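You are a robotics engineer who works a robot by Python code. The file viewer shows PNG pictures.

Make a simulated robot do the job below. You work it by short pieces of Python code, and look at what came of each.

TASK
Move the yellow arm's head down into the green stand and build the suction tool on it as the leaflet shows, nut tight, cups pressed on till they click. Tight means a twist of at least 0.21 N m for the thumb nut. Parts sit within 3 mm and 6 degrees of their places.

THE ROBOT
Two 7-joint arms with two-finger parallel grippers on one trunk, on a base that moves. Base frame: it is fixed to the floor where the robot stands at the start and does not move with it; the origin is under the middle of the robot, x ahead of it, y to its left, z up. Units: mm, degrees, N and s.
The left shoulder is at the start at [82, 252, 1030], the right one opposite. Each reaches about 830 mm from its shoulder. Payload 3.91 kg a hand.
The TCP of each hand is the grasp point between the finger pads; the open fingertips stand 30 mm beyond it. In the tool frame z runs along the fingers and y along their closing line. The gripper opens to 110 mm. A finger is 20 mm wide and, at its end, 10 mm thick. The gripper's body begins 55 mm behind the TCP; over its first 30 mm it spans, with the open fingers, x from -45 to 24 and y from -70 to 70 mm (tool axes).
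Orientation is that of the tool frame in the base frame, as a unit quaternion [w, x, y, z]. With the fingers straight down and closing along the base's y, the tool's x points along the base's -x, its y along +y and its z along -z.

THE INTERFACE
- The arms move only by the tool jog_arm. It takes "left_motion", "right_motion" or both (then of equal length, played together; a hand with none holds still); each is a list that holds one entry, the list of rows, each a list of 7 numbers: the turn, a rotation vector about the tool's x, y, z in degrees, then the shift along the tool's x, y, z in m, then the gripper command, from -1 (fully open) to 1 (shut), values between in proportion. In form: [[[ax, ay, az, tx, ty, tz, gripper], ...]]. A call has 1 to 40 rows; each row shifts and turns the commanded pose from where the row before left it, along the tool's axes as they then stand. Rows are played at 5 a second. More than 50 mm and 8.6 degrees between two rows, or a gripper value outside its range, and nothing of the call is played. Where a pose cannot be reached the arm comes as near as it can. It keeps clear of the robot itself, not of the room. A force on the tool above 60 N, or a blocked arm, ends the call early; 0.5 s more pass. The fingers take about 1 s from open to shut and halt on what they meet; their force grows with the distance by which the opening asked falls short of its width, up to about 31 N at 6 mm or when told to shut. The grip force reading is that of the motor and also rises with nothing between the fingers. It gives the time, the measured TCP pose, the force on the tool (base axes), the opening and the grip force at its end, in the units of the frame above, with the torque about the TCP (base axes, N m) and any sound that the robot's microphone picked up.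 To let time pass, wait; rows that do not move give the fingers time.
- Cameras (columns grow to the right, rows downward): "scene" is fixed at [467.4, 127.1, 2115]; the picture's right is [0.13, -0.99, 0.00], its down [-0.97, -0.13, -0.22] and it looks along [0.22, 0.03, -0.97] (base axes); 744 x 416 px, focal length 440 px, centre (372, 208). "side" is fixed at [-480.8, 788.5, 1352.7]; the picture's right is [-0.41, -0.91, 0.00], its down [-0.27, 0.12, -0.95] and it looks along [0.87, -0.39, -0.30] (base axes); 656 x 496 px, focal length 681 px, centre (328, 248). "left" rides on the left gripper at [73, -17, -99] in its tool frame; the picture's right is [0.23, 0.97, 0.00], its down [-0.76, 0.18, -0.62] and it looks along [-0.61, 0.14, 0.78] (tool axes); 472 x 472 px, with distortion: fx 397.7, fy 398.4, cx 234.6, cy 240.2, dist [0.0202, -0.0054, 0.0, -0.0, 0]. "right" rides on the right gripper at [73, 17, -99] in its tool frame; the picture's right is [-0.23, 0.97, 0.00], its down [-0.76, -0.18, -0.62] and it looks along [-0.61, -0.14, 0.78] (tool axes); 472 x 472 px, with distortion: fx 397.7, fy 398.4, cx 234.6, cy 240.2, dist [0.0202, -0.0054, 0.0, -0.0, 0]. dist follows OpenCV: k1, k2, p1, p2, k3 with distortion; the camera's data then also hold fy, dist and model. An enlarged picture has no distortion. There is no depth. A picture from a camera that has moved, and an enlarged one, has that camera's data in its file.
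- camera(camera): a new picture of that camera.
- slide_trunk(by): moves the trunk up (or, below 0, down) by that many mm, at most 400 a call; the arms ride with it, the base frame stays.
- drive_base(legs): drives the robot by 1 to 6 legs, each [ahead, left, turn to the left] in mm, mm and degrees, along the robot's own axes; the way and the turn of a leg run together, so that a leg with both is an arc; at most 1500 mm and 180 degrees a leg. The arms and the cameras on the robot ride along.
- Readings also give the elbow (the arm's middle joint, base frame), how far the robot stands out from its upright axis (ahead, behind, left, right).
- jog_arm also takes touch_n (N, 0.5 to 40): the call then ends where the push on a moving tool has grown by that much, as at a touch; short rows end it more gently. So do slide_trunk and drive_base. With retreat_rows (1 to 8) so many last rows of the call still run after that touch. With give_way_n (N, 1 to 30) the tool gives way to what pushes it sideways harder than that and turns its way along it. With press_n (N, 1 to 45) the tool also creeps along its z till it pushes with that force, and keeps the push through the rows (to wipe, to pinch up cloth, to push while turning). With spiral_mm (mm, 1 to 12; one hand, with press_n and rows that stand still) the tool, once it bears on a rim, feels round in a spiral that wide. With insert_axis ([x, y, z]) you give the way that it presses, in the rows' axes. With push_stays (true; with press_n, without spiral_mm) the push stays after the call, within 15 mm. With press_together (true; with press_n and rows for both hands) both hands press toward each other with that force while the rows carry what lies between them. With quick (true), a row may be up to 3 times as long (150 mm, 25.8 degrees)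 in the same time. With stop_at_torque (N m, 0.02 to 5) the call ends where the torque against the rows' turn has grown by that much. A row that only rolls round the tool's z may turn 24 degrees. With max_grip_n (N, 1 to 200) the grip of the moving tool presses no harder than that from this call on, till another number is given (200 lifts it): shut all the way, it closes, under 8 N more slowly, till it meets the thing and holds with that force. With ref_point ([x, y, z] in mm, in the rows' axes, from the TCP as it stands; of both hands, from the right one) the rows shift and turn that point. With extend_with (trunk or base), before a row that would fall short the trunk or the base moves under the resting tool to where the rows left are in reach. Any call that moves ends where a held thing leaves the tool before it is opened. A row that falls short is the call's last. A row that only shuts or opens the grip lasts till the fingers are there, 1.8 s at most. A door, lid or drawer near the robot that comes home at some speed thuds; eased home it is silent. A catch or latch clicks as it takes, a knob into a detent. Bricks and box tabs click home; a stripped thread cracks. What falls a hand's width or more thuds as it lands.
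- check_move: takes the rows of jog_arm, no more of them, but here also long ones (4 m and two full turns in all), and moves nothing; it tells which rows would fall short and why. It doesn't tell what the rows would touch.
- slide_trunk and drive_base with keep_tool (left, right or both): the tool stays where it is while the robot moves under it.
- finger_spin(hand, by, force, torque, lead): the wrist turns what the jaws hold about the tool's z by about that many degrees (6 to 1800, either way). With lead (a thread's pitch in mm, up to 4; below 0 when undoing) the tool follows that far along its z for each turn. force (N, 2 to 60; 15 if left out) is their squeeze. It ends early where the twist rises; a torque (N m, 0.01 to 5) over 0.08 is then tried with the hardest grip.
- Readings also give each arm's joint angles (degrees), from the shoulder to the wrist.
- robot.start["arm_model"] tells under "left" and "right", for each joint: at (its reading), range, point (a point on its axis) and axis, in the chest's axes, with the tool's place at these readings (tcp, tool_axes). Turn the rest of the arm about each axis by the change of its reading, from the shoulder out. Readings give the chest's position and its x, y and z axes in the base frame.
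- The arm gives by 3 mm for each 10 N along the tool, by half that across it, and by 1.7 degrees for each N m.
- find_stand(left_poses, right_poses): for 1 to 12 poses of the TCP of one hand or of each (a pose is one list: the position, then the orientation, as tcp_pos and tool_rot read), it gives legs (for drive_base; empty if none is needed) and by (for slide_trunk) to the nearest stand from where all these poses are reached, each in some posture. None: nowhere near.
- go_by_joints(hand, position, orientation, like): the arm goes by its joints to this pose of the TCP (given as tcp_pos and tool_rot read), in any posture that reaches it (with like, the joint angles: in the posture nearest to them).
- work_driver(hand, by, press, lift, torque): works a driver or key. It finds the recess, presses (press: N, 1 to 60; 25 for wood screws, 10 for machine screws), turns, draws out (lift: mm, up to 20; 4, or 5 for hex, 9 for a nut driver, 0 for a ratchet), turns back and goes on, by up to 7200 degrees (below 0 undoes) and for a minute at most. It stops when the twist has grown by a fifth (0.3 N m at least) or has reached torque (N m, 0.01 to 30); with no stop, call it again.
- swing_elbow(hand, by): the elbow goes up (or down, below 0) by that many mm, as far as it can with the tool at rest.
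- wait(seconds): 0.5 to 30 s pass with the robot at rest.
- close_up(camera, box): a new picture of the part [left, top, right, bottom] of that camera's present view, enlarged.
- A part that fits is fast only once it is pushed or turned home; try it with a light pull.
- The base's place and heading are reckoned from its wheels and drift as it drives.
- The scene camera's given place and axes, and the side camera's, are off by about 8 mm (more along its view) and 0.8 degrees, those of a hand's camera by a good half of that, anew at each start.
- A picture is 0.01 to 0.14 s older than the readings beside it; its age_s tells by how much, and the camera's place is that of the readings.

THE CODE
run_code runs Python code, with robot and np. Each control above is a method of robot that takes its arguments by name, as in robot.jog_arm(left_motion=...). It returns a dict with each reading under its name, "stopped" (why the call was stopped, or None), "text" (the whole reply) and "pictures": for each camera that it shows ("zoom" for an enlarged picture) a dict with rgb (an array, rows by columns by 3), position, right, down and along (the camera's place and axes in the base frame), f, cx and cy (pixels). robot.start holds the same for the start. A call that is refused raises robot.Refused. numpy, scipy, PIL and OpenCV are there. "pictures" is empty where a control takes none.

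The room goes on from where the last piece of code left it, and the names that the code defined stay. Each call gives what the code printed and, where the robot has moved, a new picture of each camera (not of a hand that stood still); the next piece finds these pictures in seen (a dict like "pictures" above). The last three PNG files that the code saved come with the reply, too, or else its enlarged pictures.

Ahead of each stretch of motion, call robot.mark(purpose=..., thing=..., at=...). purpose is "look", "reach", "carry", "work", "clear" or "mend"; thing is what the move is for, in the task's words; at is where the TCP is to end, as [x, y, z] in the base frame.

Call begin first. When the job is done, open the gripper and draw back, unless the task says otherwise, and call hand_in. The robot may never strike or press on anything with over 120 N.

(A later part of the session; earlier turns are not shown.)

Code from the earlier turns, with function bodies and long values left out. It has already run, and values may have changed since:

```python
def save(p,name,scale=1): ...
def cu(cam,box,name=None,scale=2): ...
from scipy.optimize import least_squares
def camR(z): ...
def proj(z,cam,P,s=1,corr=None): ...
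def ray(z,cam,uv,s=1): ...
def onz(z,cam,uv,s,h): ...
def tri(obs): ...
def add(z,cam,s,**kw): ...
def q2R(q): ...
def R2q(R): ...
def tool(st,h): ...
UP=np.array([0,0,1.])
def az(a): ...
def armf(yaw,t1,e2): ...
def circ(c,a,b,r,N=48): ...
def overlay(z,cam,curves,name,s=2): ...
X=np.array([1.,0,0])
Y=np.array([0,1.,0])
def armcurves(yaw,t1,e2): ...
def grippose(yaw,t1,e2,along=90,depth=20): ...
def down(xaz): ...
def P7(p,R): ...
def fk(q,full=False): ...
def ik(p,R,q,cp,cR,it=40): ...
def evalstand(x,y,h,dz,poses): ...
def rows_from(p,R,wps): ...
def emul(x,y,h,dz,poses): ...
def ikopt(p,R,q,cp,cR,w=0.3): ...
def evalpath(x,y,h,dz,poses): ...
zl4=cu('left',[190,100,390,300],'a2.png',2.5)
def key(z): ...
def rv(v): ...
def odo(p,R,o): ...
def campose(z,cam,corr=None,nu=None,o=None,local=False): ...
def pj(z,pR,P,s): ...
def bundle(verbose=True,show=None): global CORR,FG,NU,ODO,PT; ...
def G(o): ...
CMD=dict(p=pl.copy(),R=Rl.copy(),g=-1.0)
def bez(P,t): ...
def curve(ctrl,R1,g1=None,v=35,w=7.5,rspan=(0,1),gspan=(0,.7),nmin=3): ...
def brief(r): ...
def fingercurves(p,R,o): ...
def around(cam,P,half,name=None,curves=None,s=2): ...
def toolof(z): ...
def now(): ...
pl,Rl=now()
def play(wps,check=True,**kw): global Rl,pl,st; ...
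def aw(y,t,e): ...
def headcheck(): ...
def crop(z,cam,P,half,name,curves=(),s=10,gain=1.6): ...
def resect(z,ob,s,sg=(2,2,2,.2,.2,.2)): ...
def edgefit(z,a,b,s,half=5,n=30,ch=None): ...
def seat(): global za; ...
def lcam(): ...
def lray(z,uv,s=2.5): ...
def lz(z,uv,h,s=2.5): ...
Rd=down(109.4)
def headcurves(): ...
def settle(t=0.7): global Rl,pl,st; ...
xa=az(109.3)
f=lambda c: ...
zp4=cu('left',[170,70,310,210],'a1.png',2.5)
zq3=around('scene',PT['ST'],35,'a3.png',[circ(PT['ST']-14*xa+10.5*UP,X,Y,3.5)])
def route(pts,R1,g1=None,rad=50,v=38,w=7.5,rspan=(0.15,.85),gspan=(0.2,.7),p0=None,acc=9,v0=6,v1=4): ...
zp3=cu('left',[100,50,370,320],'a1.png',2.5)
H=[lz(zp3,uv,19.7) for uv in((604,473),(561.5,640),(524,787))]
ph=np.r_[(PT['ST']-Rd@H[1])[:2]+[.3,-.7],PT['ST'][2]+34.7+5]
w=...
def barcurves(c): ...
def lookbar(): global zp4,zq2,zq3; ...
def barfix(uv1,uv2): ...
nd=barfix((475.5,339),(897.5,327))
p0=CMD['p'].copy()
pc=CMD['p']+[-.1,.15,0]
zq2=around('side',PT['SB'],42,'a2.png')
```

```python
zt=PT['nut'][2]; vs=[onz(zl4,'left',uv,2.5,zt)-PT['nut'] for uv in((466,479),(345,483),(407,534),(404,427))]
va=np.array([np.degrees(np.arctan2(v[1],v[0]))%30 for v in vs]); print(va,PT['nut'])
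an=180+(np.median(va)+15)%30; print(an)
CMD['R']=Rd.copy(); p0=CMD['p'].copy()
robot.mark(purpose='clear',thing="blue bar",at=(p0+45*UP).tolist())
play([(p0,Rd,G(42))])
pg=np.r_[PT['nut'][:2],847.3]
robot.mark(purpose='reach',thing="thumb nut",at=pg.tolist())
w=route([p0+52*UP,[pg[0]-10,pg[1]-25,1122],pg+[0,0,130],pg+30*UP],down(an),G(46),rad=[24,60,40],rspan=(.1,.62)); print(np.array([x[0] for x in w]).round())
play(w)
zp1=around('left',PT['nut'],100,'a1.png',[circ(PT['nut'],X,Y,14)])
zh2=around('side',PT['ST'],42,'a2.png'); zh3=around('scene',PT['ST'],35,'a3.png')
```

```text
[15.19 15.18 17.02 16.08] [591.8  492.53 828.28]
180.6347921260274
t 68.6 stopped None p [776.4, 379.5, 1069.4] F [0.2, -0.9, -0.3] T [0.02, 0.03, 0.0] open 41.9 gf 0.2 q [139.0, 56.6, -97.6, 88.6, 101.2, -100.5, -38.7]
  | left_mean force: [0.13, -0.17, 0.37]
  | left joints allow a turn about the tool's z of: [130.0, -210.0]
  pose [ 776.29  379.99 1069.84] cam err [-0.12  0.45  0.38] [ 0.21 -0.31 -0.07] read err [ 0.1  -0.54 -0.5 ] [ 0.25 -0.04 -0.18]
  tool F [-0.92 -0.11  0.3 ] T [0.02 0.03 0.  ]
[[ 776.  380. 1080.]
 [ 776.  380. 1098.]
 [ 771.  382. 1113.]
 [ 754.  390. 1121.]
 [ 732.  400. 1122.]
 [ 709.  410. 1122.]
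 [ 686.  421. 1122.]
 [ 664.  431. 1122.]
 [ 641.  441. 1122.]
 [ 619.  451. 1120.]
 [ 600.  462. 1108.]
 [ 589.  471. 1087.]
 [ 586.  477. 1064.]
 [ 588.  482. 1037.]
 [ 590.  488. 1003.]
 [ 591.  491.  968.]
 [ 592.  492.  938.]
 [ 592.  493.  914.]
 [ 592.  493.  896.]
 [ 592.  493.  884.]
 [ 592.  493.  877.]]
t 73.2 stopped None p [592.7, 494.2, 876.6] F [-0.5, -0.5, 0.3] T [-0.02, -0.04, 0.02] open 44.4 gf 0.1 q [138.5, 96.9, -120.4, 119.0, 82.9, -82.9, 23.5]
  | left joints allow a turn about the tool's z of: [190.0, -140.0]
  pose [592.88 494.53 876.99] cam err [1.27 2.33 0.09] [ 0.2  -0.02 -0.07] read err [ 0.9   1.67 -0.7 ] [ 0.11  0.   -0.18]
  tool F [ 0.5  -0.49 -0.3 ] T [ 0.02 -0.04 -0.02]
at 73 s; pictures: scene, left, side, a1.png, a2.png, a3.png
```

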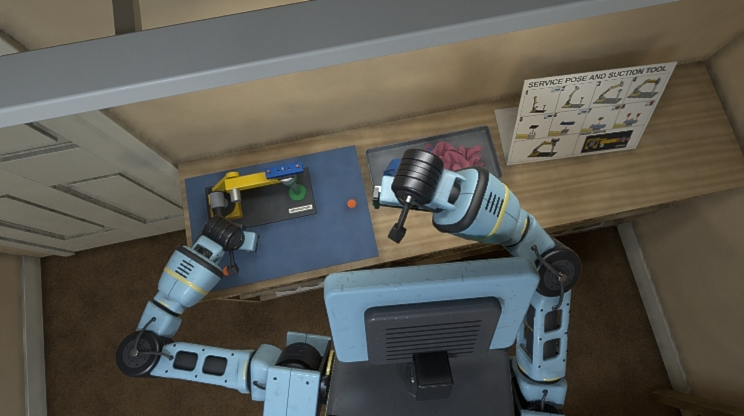

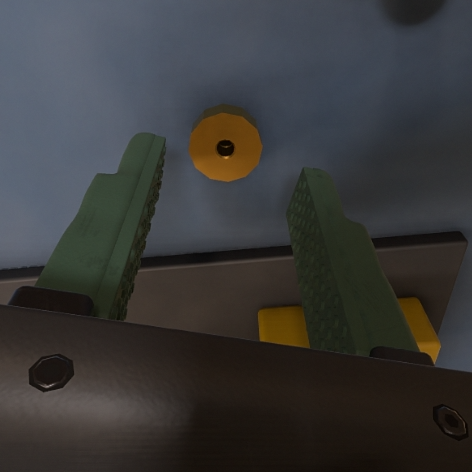

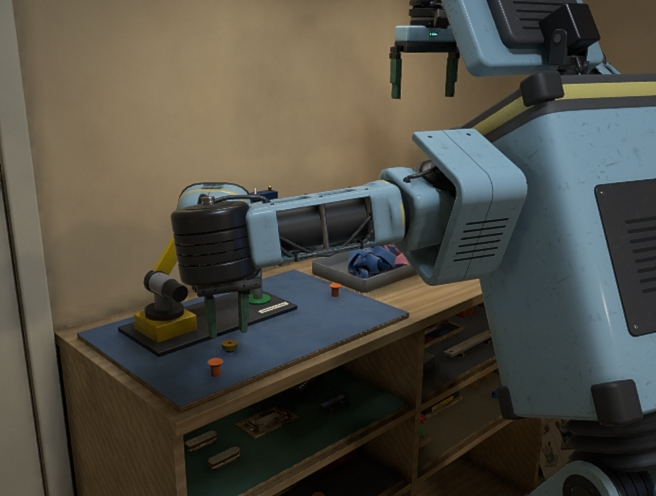

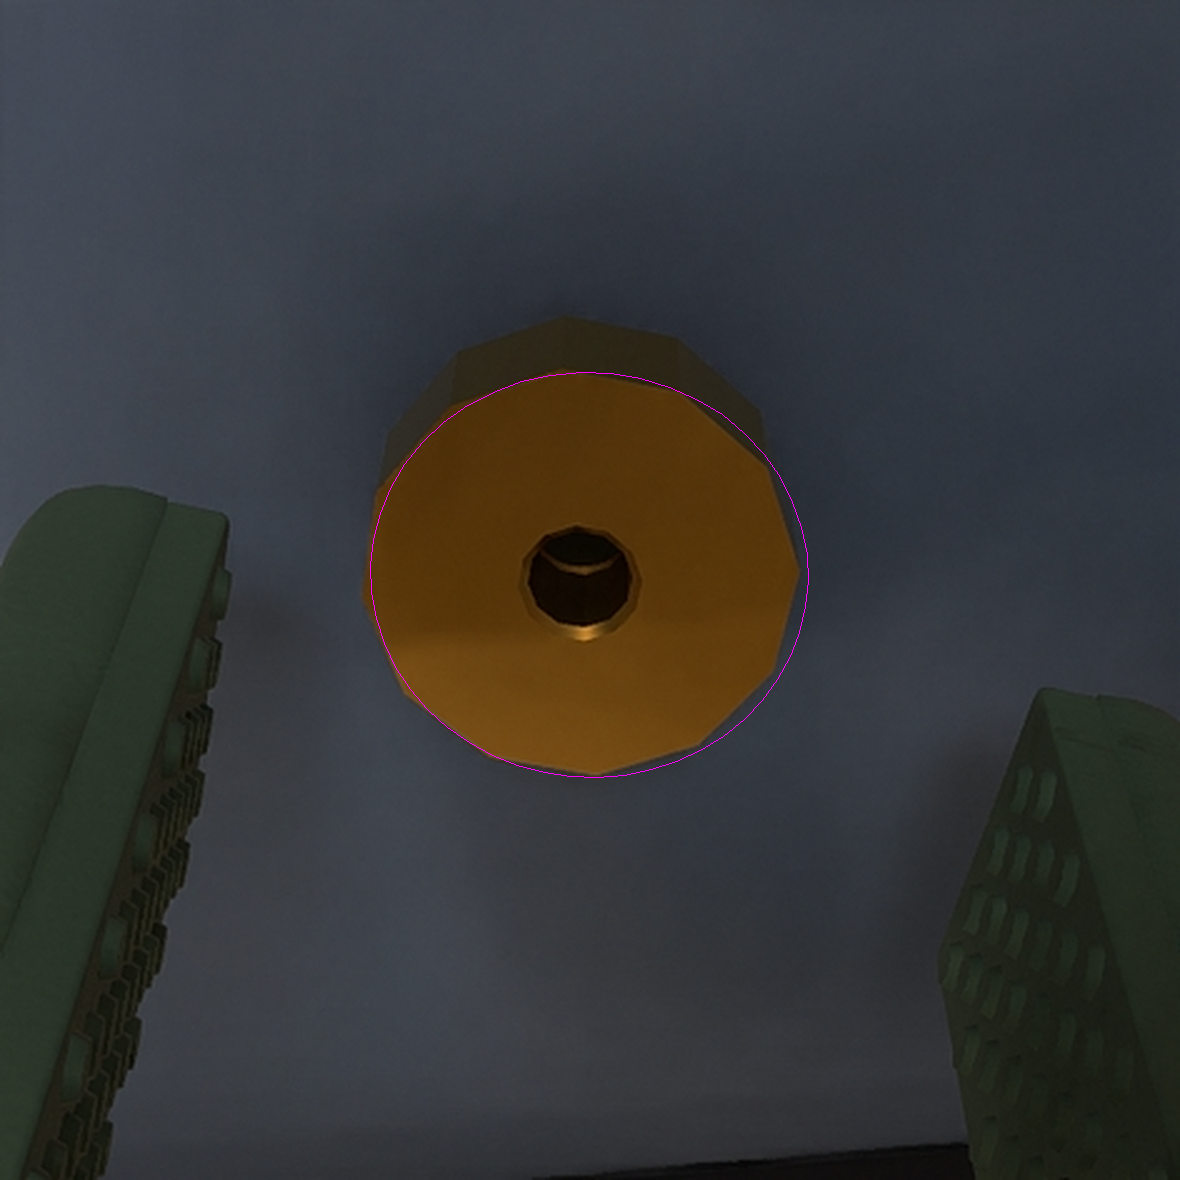

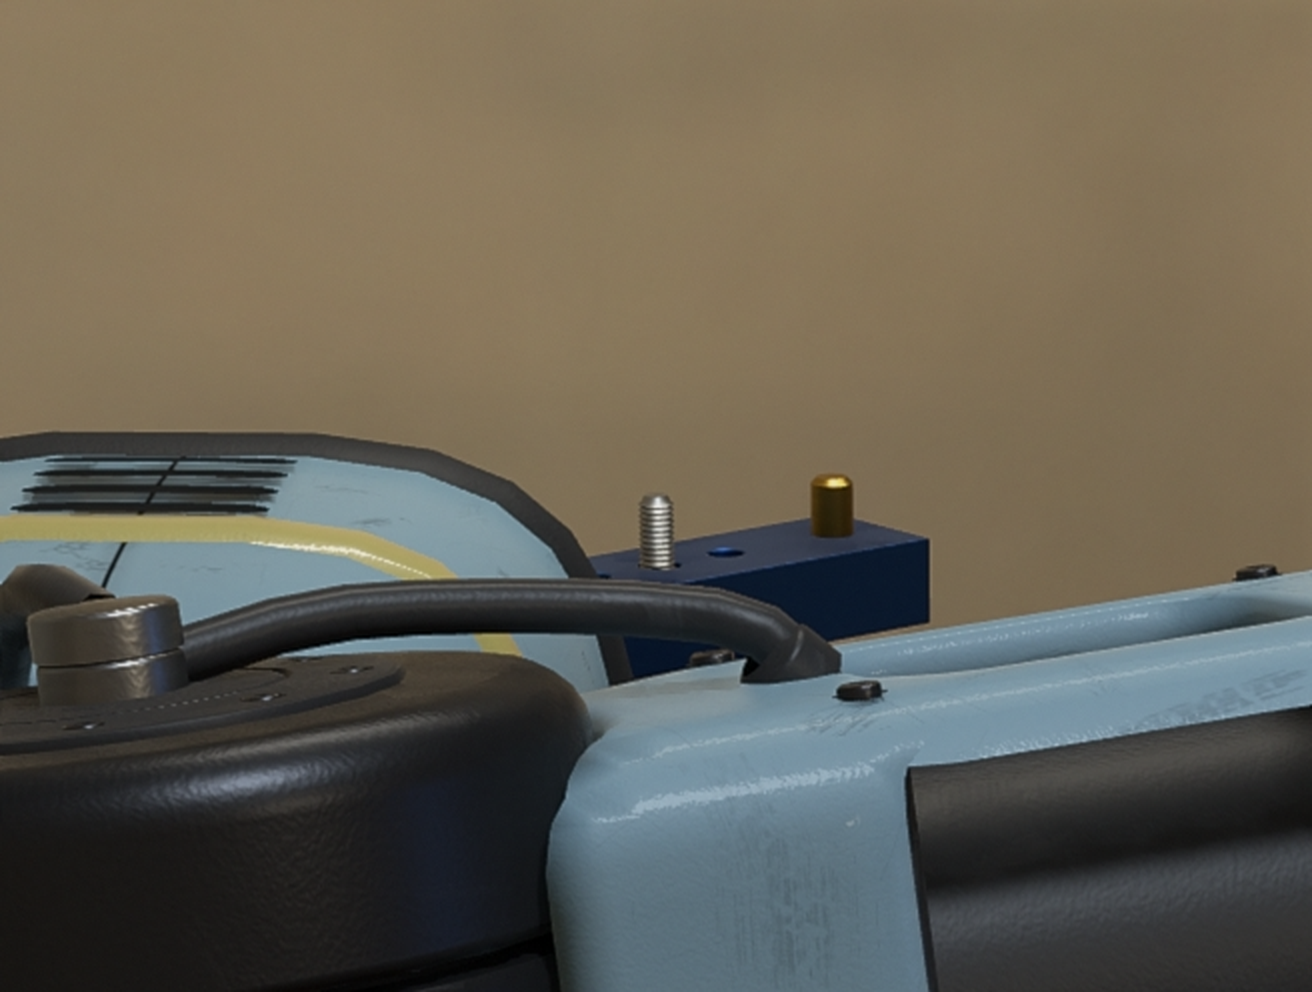

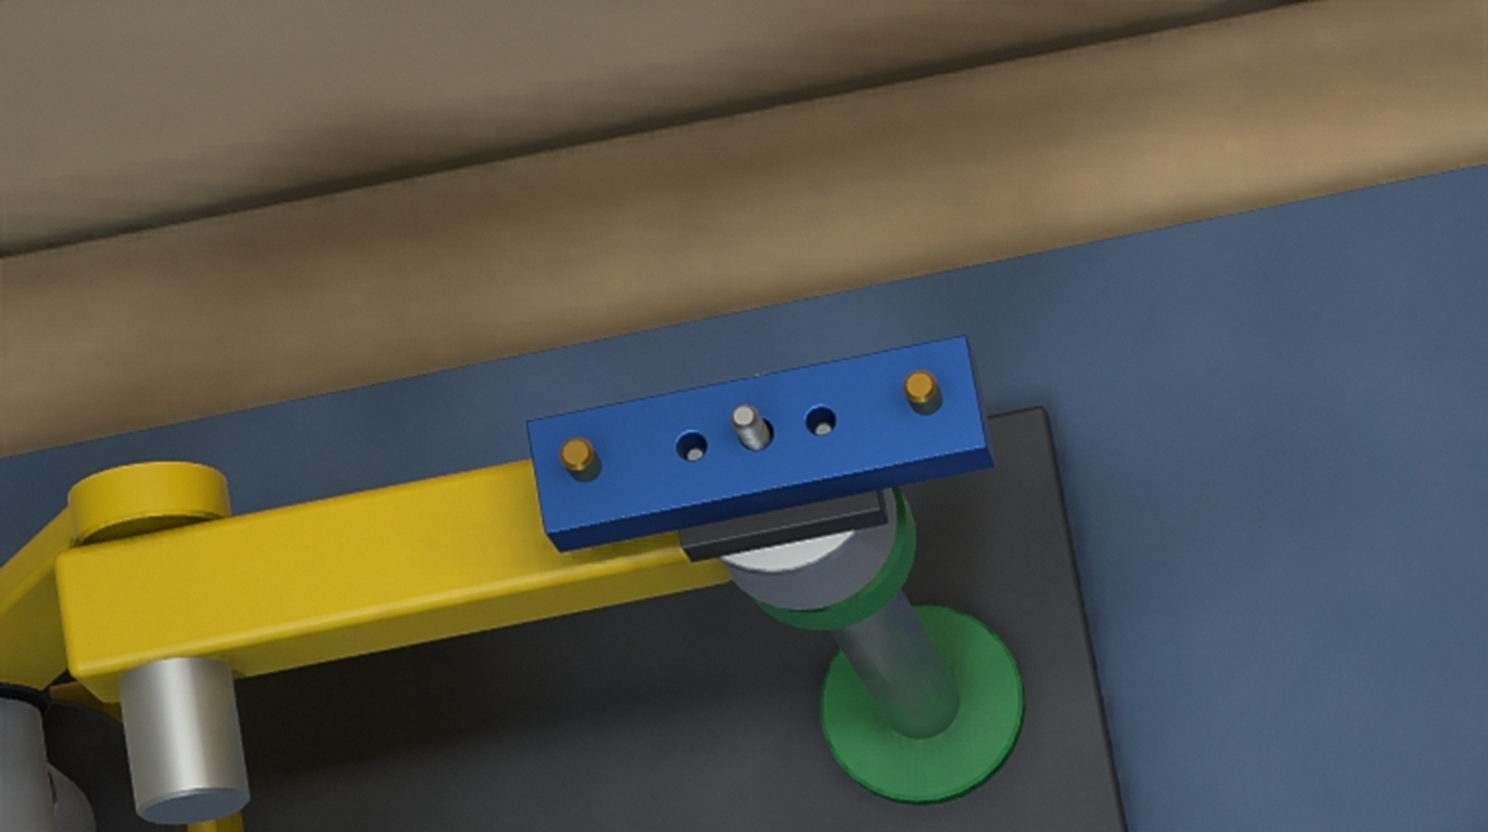

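```python
NR=tri([(zh2,'side',(831.5,477),2),(zh3,'scene',(919.5,384.5),2)]); hR=tri([(zh2,'side',(726,552),2),(zh3,'scene',(820.5,420.5),2)]); NL=onz(zh3,'scene',(576,452.5),2,NR[2]); ST=tri([(zh2,'side',(655.5,495.5),2),(zh3,'scene',(743,415),2)]); print(NR,NL,hR,ST)
AX0=np.array([0.2,-1.0,0])
a=lz(zp1,(580.5,583.5),pl[2]-PT['nut'][2]); print(a)
pg=pl+Rl@np.array([a[0]-AX0[0],a[1]-AX0[1],0]); pg[2]=847.3; print(pg,CMD['p']); pg[:2]-=0.4*(pl-CMD['p'])[:2]
play(route([pg],CMD['R'],G(38),v1=2))
zp3=cu('left',[160,120,300,260],'a1.png',2.5)
```

```text
[ 789.12  343.98 1058.95] [ 764.69  413.67 1058.95] [ 781.3   365.68 1049.45] [ 776.8   379.37 1061.26]
[ 1.57 -3.15 48.71]
[591.53 492.37 847.3 ] [591.8  492.53 877.3 ]
t 74.3 stopped None p [592.9, 494.1, 846.5] F [-0.3, -0.3, -0.1] T [-0.01, 0.01, 0.01] open 38.4 gf 0.1 q [135.1, 95.7, -122.9, 118.0, 80.9, -77.2, 24.2]
  | left joints allow a turn about the tool's z of: [190.0, -140.0]
  pose [592.99 493.79 846.49] cam err [ 1.99  1.9  -0.81] [ 0.21 -0.02 -0.16] read err [ 1.8   2.53 -0.8 ] [ 0.11  0.   -0.18]
  tool F [ 0.3 -0.3  0.1] T [ 0.01  0.01 -0.01]
at 74 s; pictures: scene, left, side, a1.png
```

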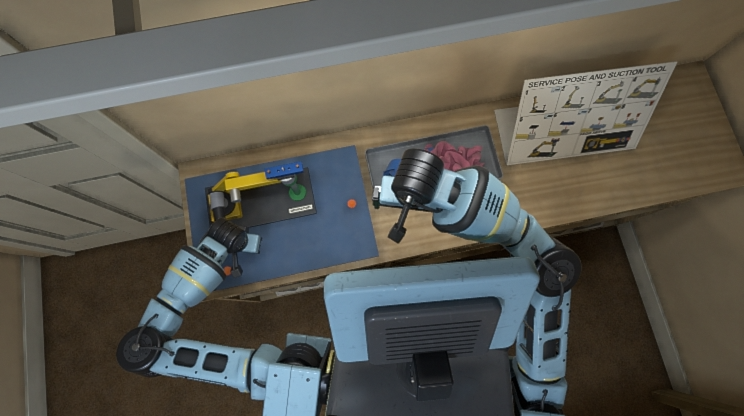

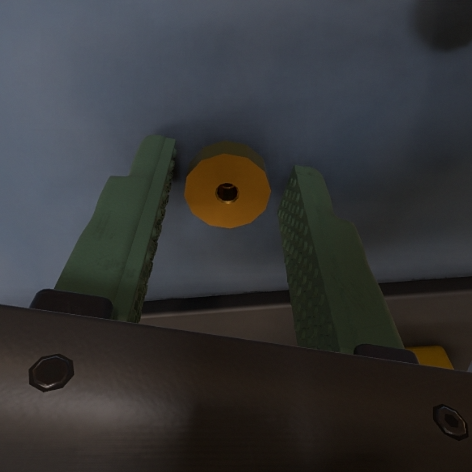

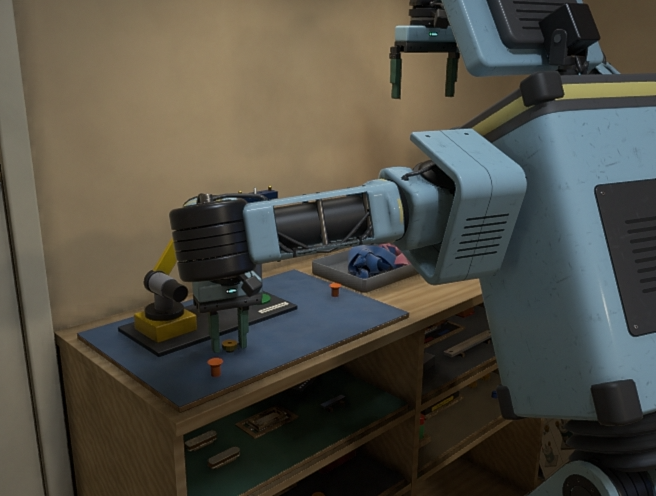

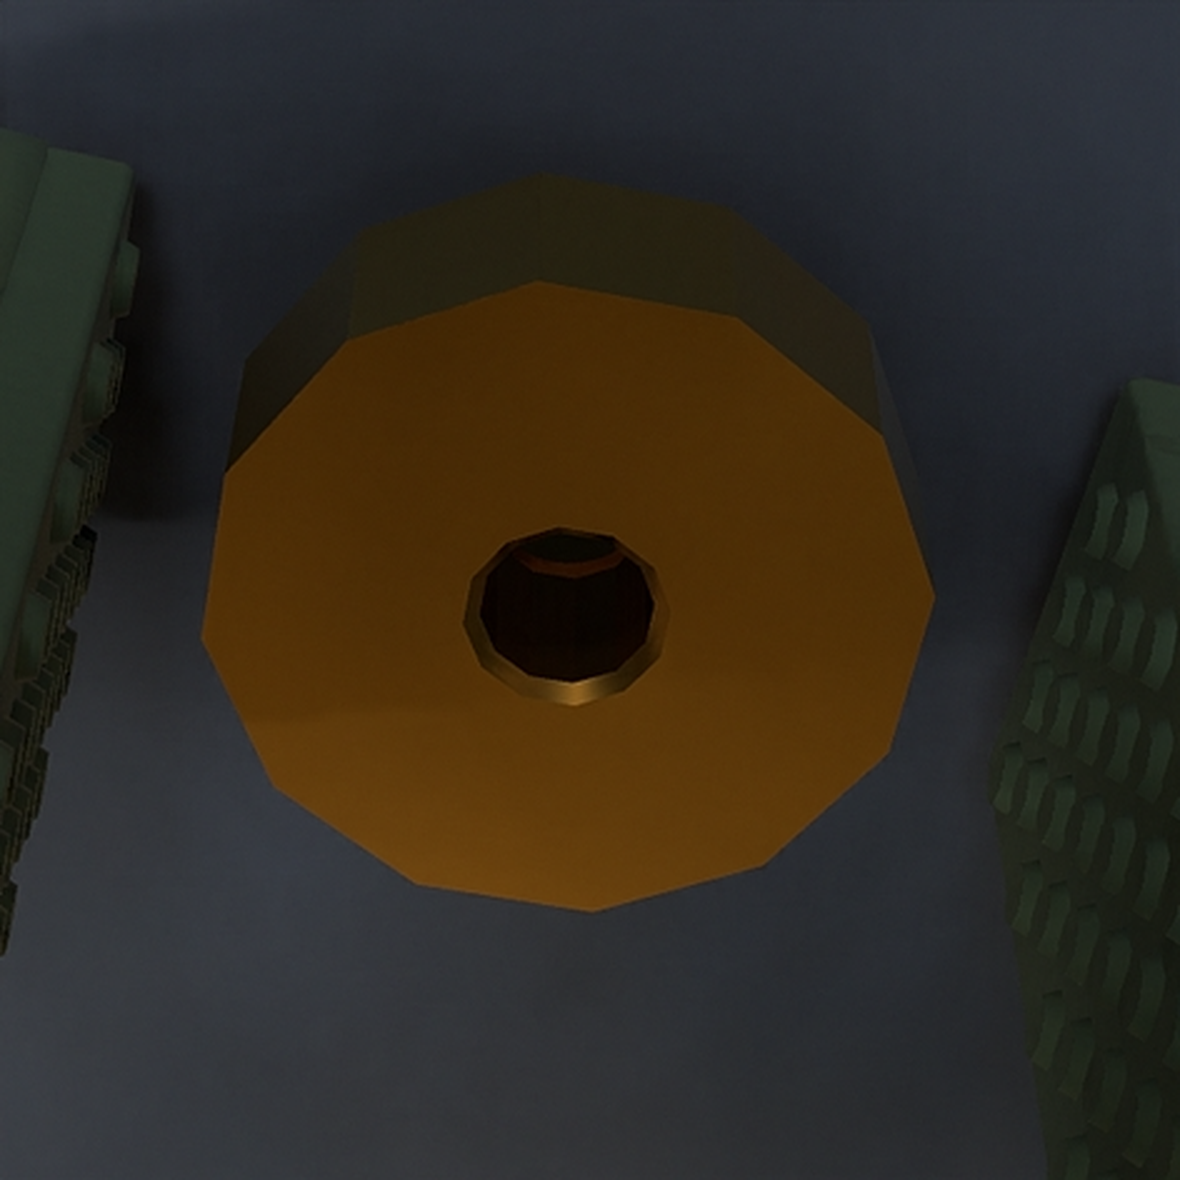

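```python
hz=pl[2]-PT['nut'][2]; a=lz(zp3,(567,618),hz); print(a,np.linalg.norm(lz(zp3,(202,639),hz)-lz(zp3,(935,597),hz)), np.linalg.norm(lz(zp1,(362,597),48.7)-lz(zp1,(799,571),48.7)))
pg=CMD['p']+Rl@np.array([a[0]-AX0[0],a[1]-AX0[1],0])
play([(pg,CMD['R'],G(35)),(pg,CMD['R'],1.0)])
zp3=cu('left',[160,120,300,260],'a1.png',2.5)
```

```text
[ 1.28 -1.94 18.21] 27.709780606822232 27.981378589589717
t 74.9 stopped None p [591.4, 491.5, 846.6] F [0.4, 0.0, -0.4] T [0.02, -0.01, 0.01] open 26.4 gf 30.8 q [135.0, 95.9, -122.9, 118.4, 80.7, -77.3, 24.3]
  | left joints allow a turn about the tool's z of: [190.0, -140.0]
  pose [591.37 492.39 847.09] cam err [1.32 2.66 0.28] [ 0.25  0.   -0.12] read err [ 1.38  0.87 -0.7 ] [ 0.    0.   -0.18]
  tool F [-0.4 -0.   0.4] T [-0.02 -0.01 -0.01]
at 75 s; pictures: scene, left, side, a1.png
```

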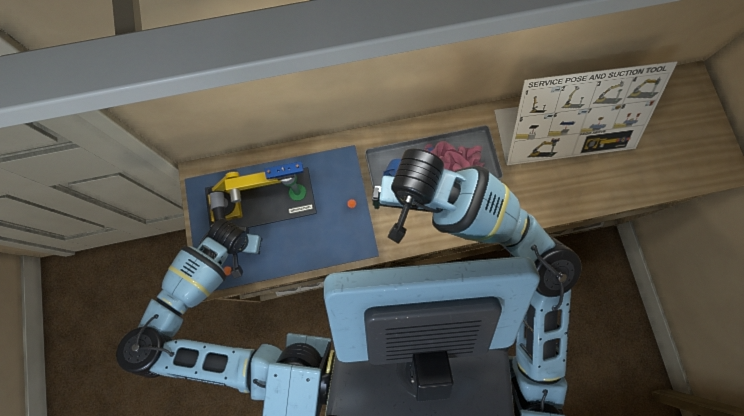

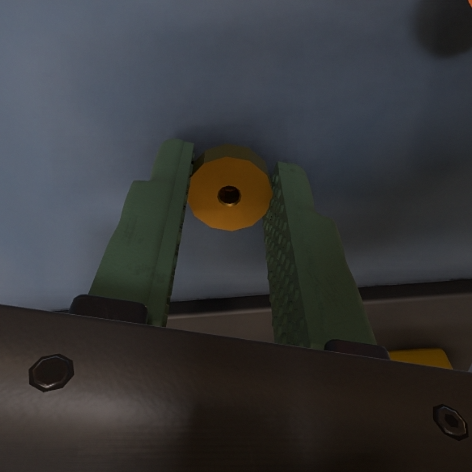

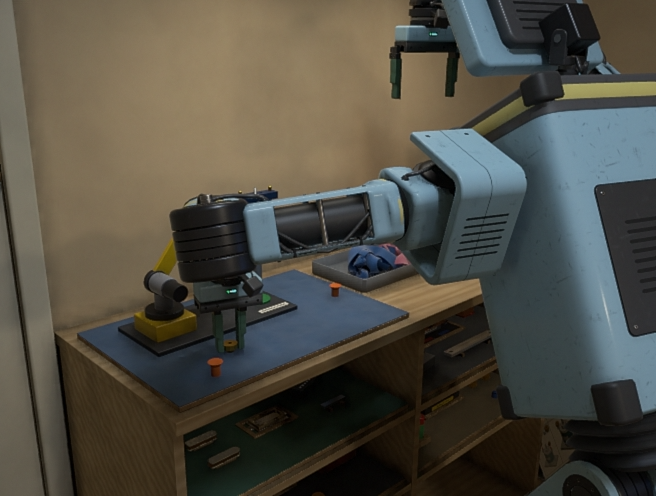

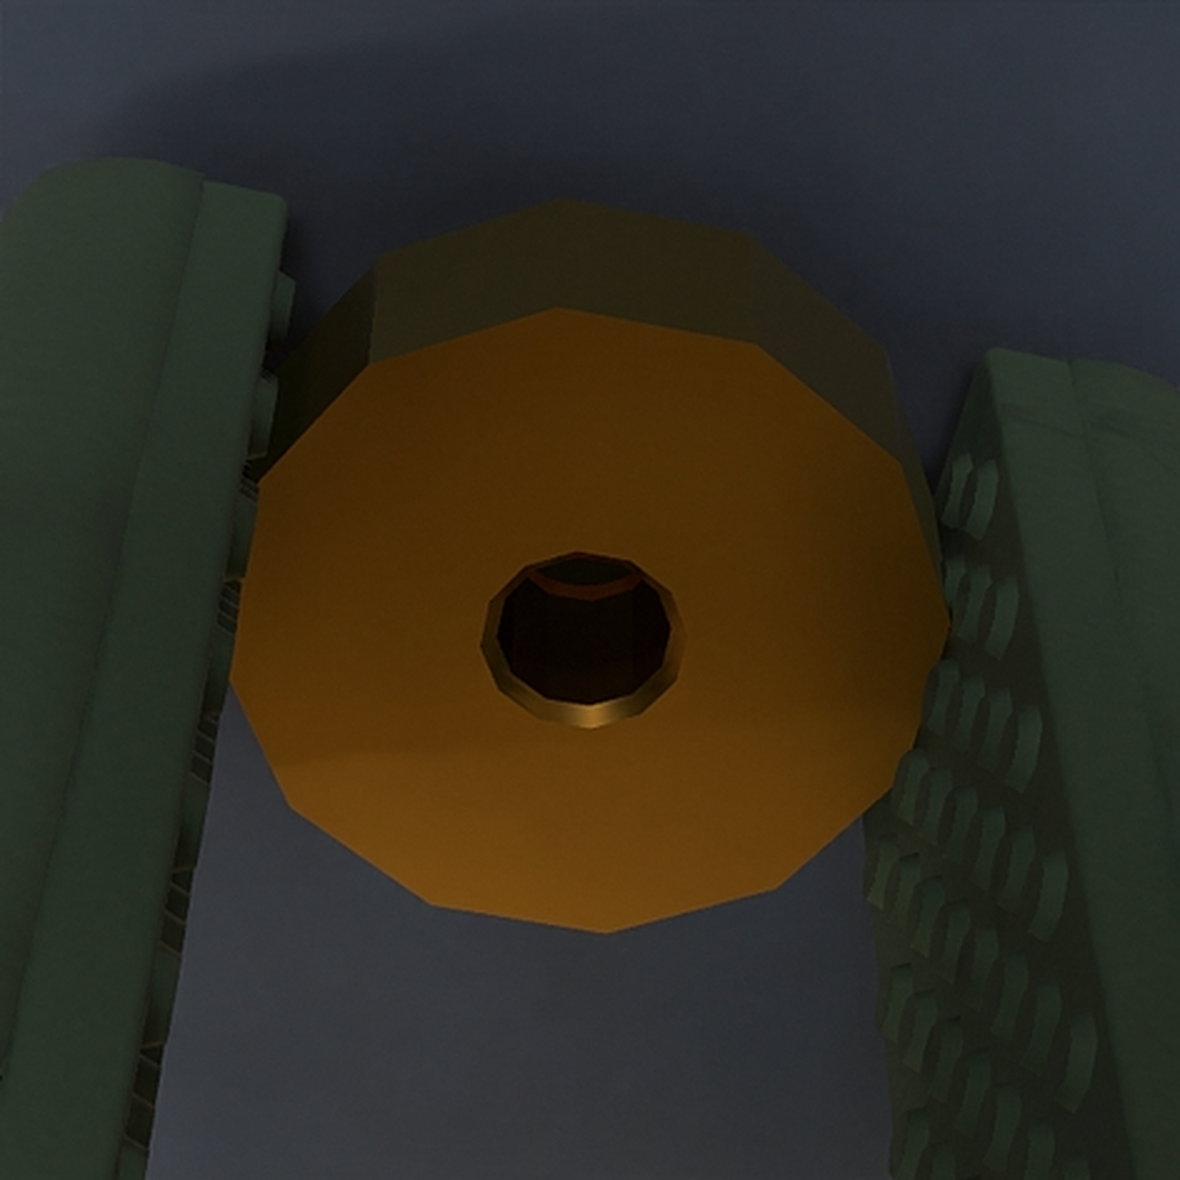

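```python
NT=lz(zp3,(583.5,641),19); print(NT)
Rn=down(289.4); ph=np.r_[ST[:2]+[-.3,-.2],1101]
robot.mark(purpose='carry',thing="thumb nut",at=(ph-8*UP).tolist())
p0=CMD['p']
w=route([p0+[0,0,120],[p0[0]-5,p0[1]-25,1130],[ph[0],ph[1],1130],ph+4*UP],Rn,rad=[40,65,30],rspan=(.33,.93),v1=2,w=8.2)+[(ph+z*UP,Rn,1.) for z in(2.4,1.1,0)]
play(w)
def looknut():
    global zp4,zq2
    zp4=cu('left',[120,20,350,250]); overlay(zp4,'left',[circ(NR,X,Y,2.7),circ(hR,X,Y,3.5)],'a1.png',2.5); zq2=around('side',ST,42); print(crop(zq2,'side',ST,100,'a2.png',s=6,gain=2))
looknut()
```

```text
[-0.06 -1.01 19.  ]
t 80.7 stopped None p [776.4, 379.1, 1099.3] F [-0.6, 0.7, -0.7] T [0.0, 0.0, 0.02] open 26.4 gf 31.0 q [148.0, 54.7, -106.3, 86.4, 106.2, -99.7, 139.7]
  | left joints allow a turn about the tool's z of: [310.0, -30.0]
  pose [ 775.91  380.21 1099.82] cam err [-1.08  2.14 -0.65] [ 0.17 -0.34 -0.14] read err [-0.1  -0.07 -1.7 ] [ 0.24 -0.45 -0.34]
  tool F [-0.86  0.34  0.7 ] T [-0.   -0.   -0.02]
(228, 148)
at 81 s; pictures: scene, left, side, a1.png, a2.png
```

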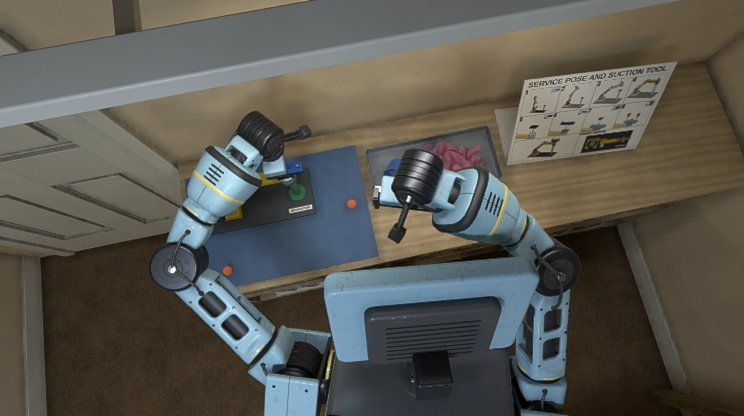

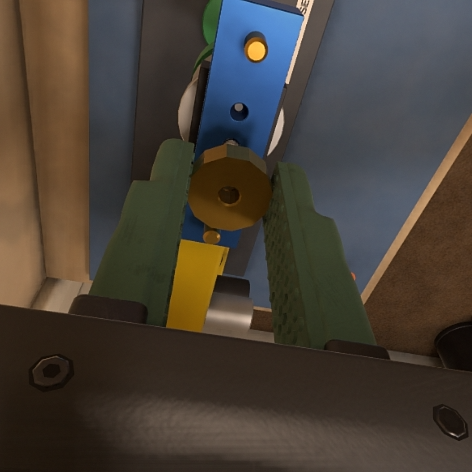

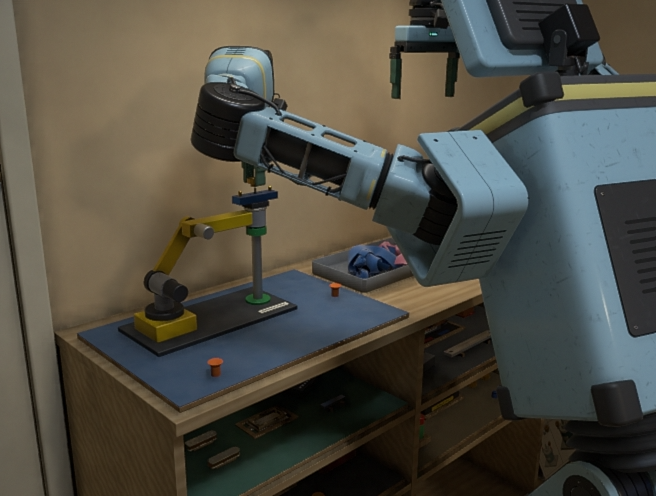

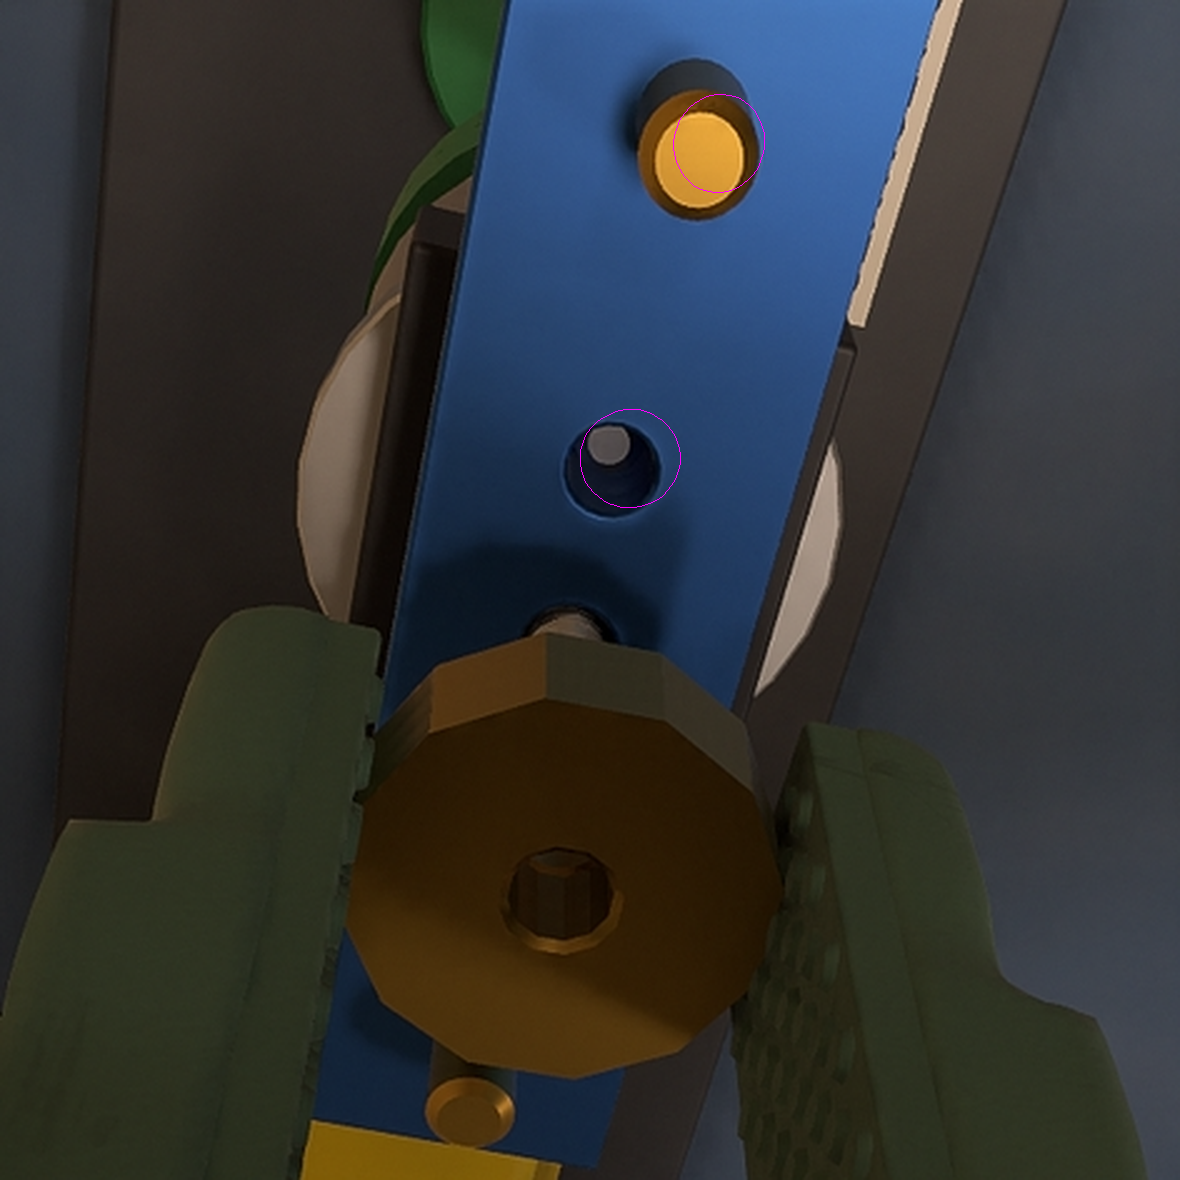

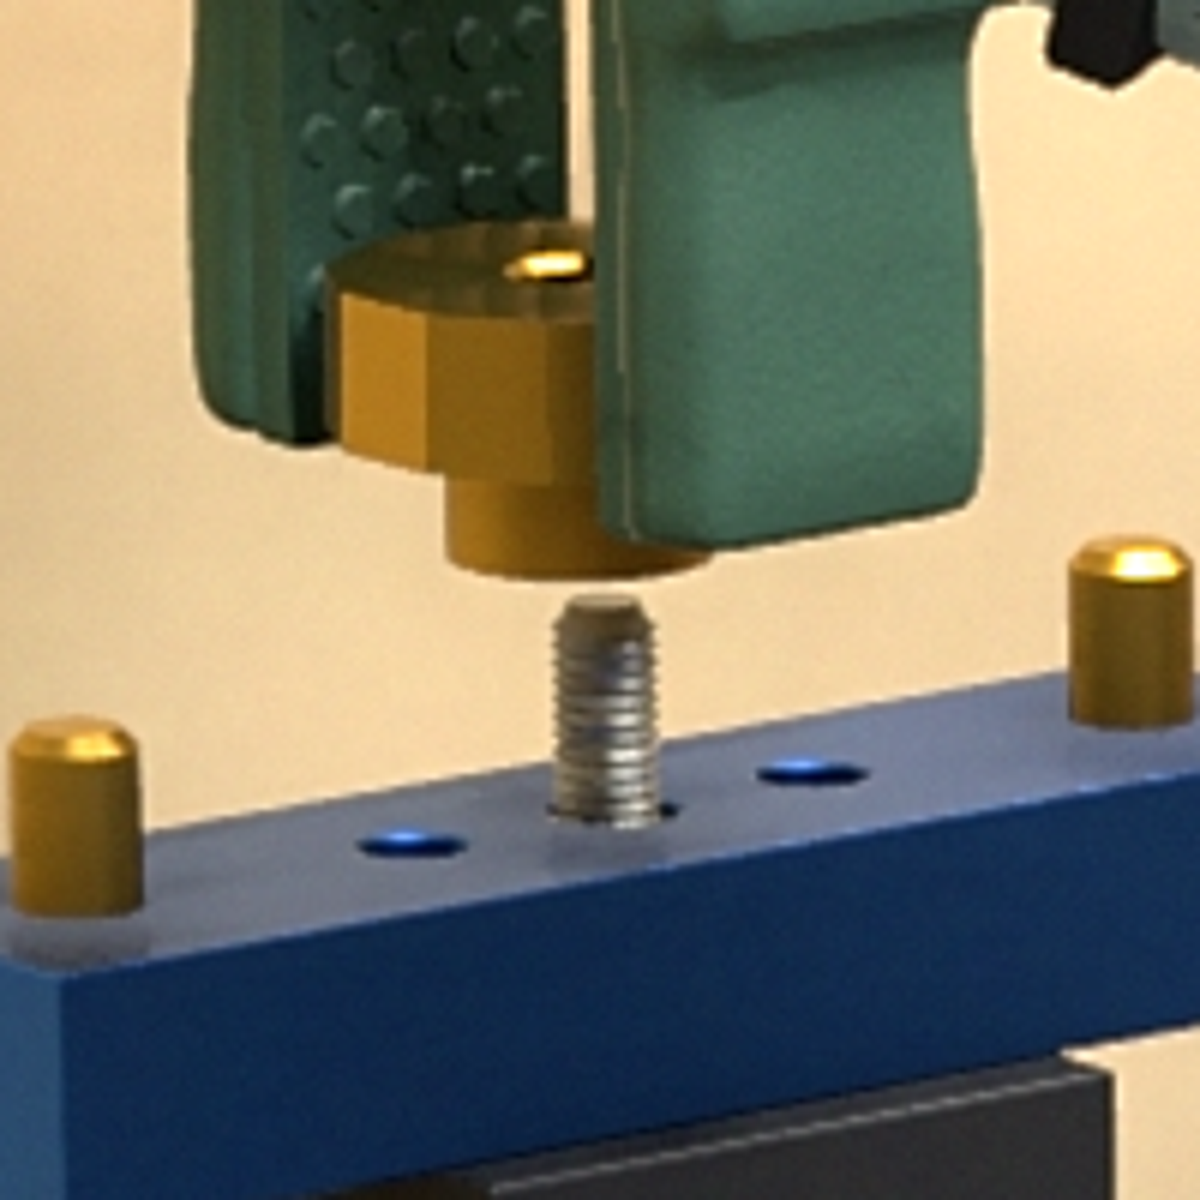

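```python
def lproj(z,q,s=2.5):
    p,R=lcam(); return pj(z,(p,R),np.array(q,float),s)
def locate(z,pairs,R):
    r=least_squares(lambda p:np.concatenate([lproj(z,R.T@(P-p))-uv for P,uv in pairs]),pl); print('tcp',r.x,r.fun); return r.x
pt=locate(zp4,[(NR,(699.5,160)),(hR,(611.5,470)),(NL,(469,1118)),(PT['P1'],(609,443))],Rl)
nb=pt+Rl@np.array([NT[0],NT[1],35]); print('nut bottom',nb,'need',ST-nb,'along side right',(ST-nb)@zq2['right'], lz(zp4,(562,902),19))
```

```text
tcp [ 774.62  380.28 1098.9 ] [-0.64 -1.86  1.52  3.22 -0.92 -1.34  0.02  0.12]
nut bottom [ 775.79  380.79 1063.91] need [ 1.   -1.42 -2.66] along side right 0.8852003079919062 [-0.15 -0.9  19.  ]
at 81 s; pictures: none, as the robot has not moved
```

```python
nd=np.array([.75,-1.4,0]); p0=CMD['p'].copy()
play([(p0+nd*.6-.4*UP,Rn,1.),(p0+nd-1*UP,Rn,1.),(p0+nd-1.8*UP,Rn,1.)]); looknut()
```

```text
t 81.5 stopped None p [776.5, 377.3, 1098.1] F [0.3, 0.1, -0.5] T [-0.01, 0.04, 0.0] open 26.4 gf 30.9 q [147.8, 54.3, -106.2, 86.2, 106.3, -99.6, 139.8]
  | left joints allow a turn about the tool's z of: [310.0, -30.0]
  pose [ 777.43  377.41 1098.67] cam err [ 1.11 -0.25  0.03] [ 0.15 -0.34 -0.18] read err [-0.75 -0.47 -1.1 ] [ 0.24 -0.45 -0.34]
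  tool F [ 0.   -0.31  0.5 ] T [-0.04 -0.    0.  ]
(228, 148)
at 82 s; pictures: scene, side, a1.png, a2.png
```

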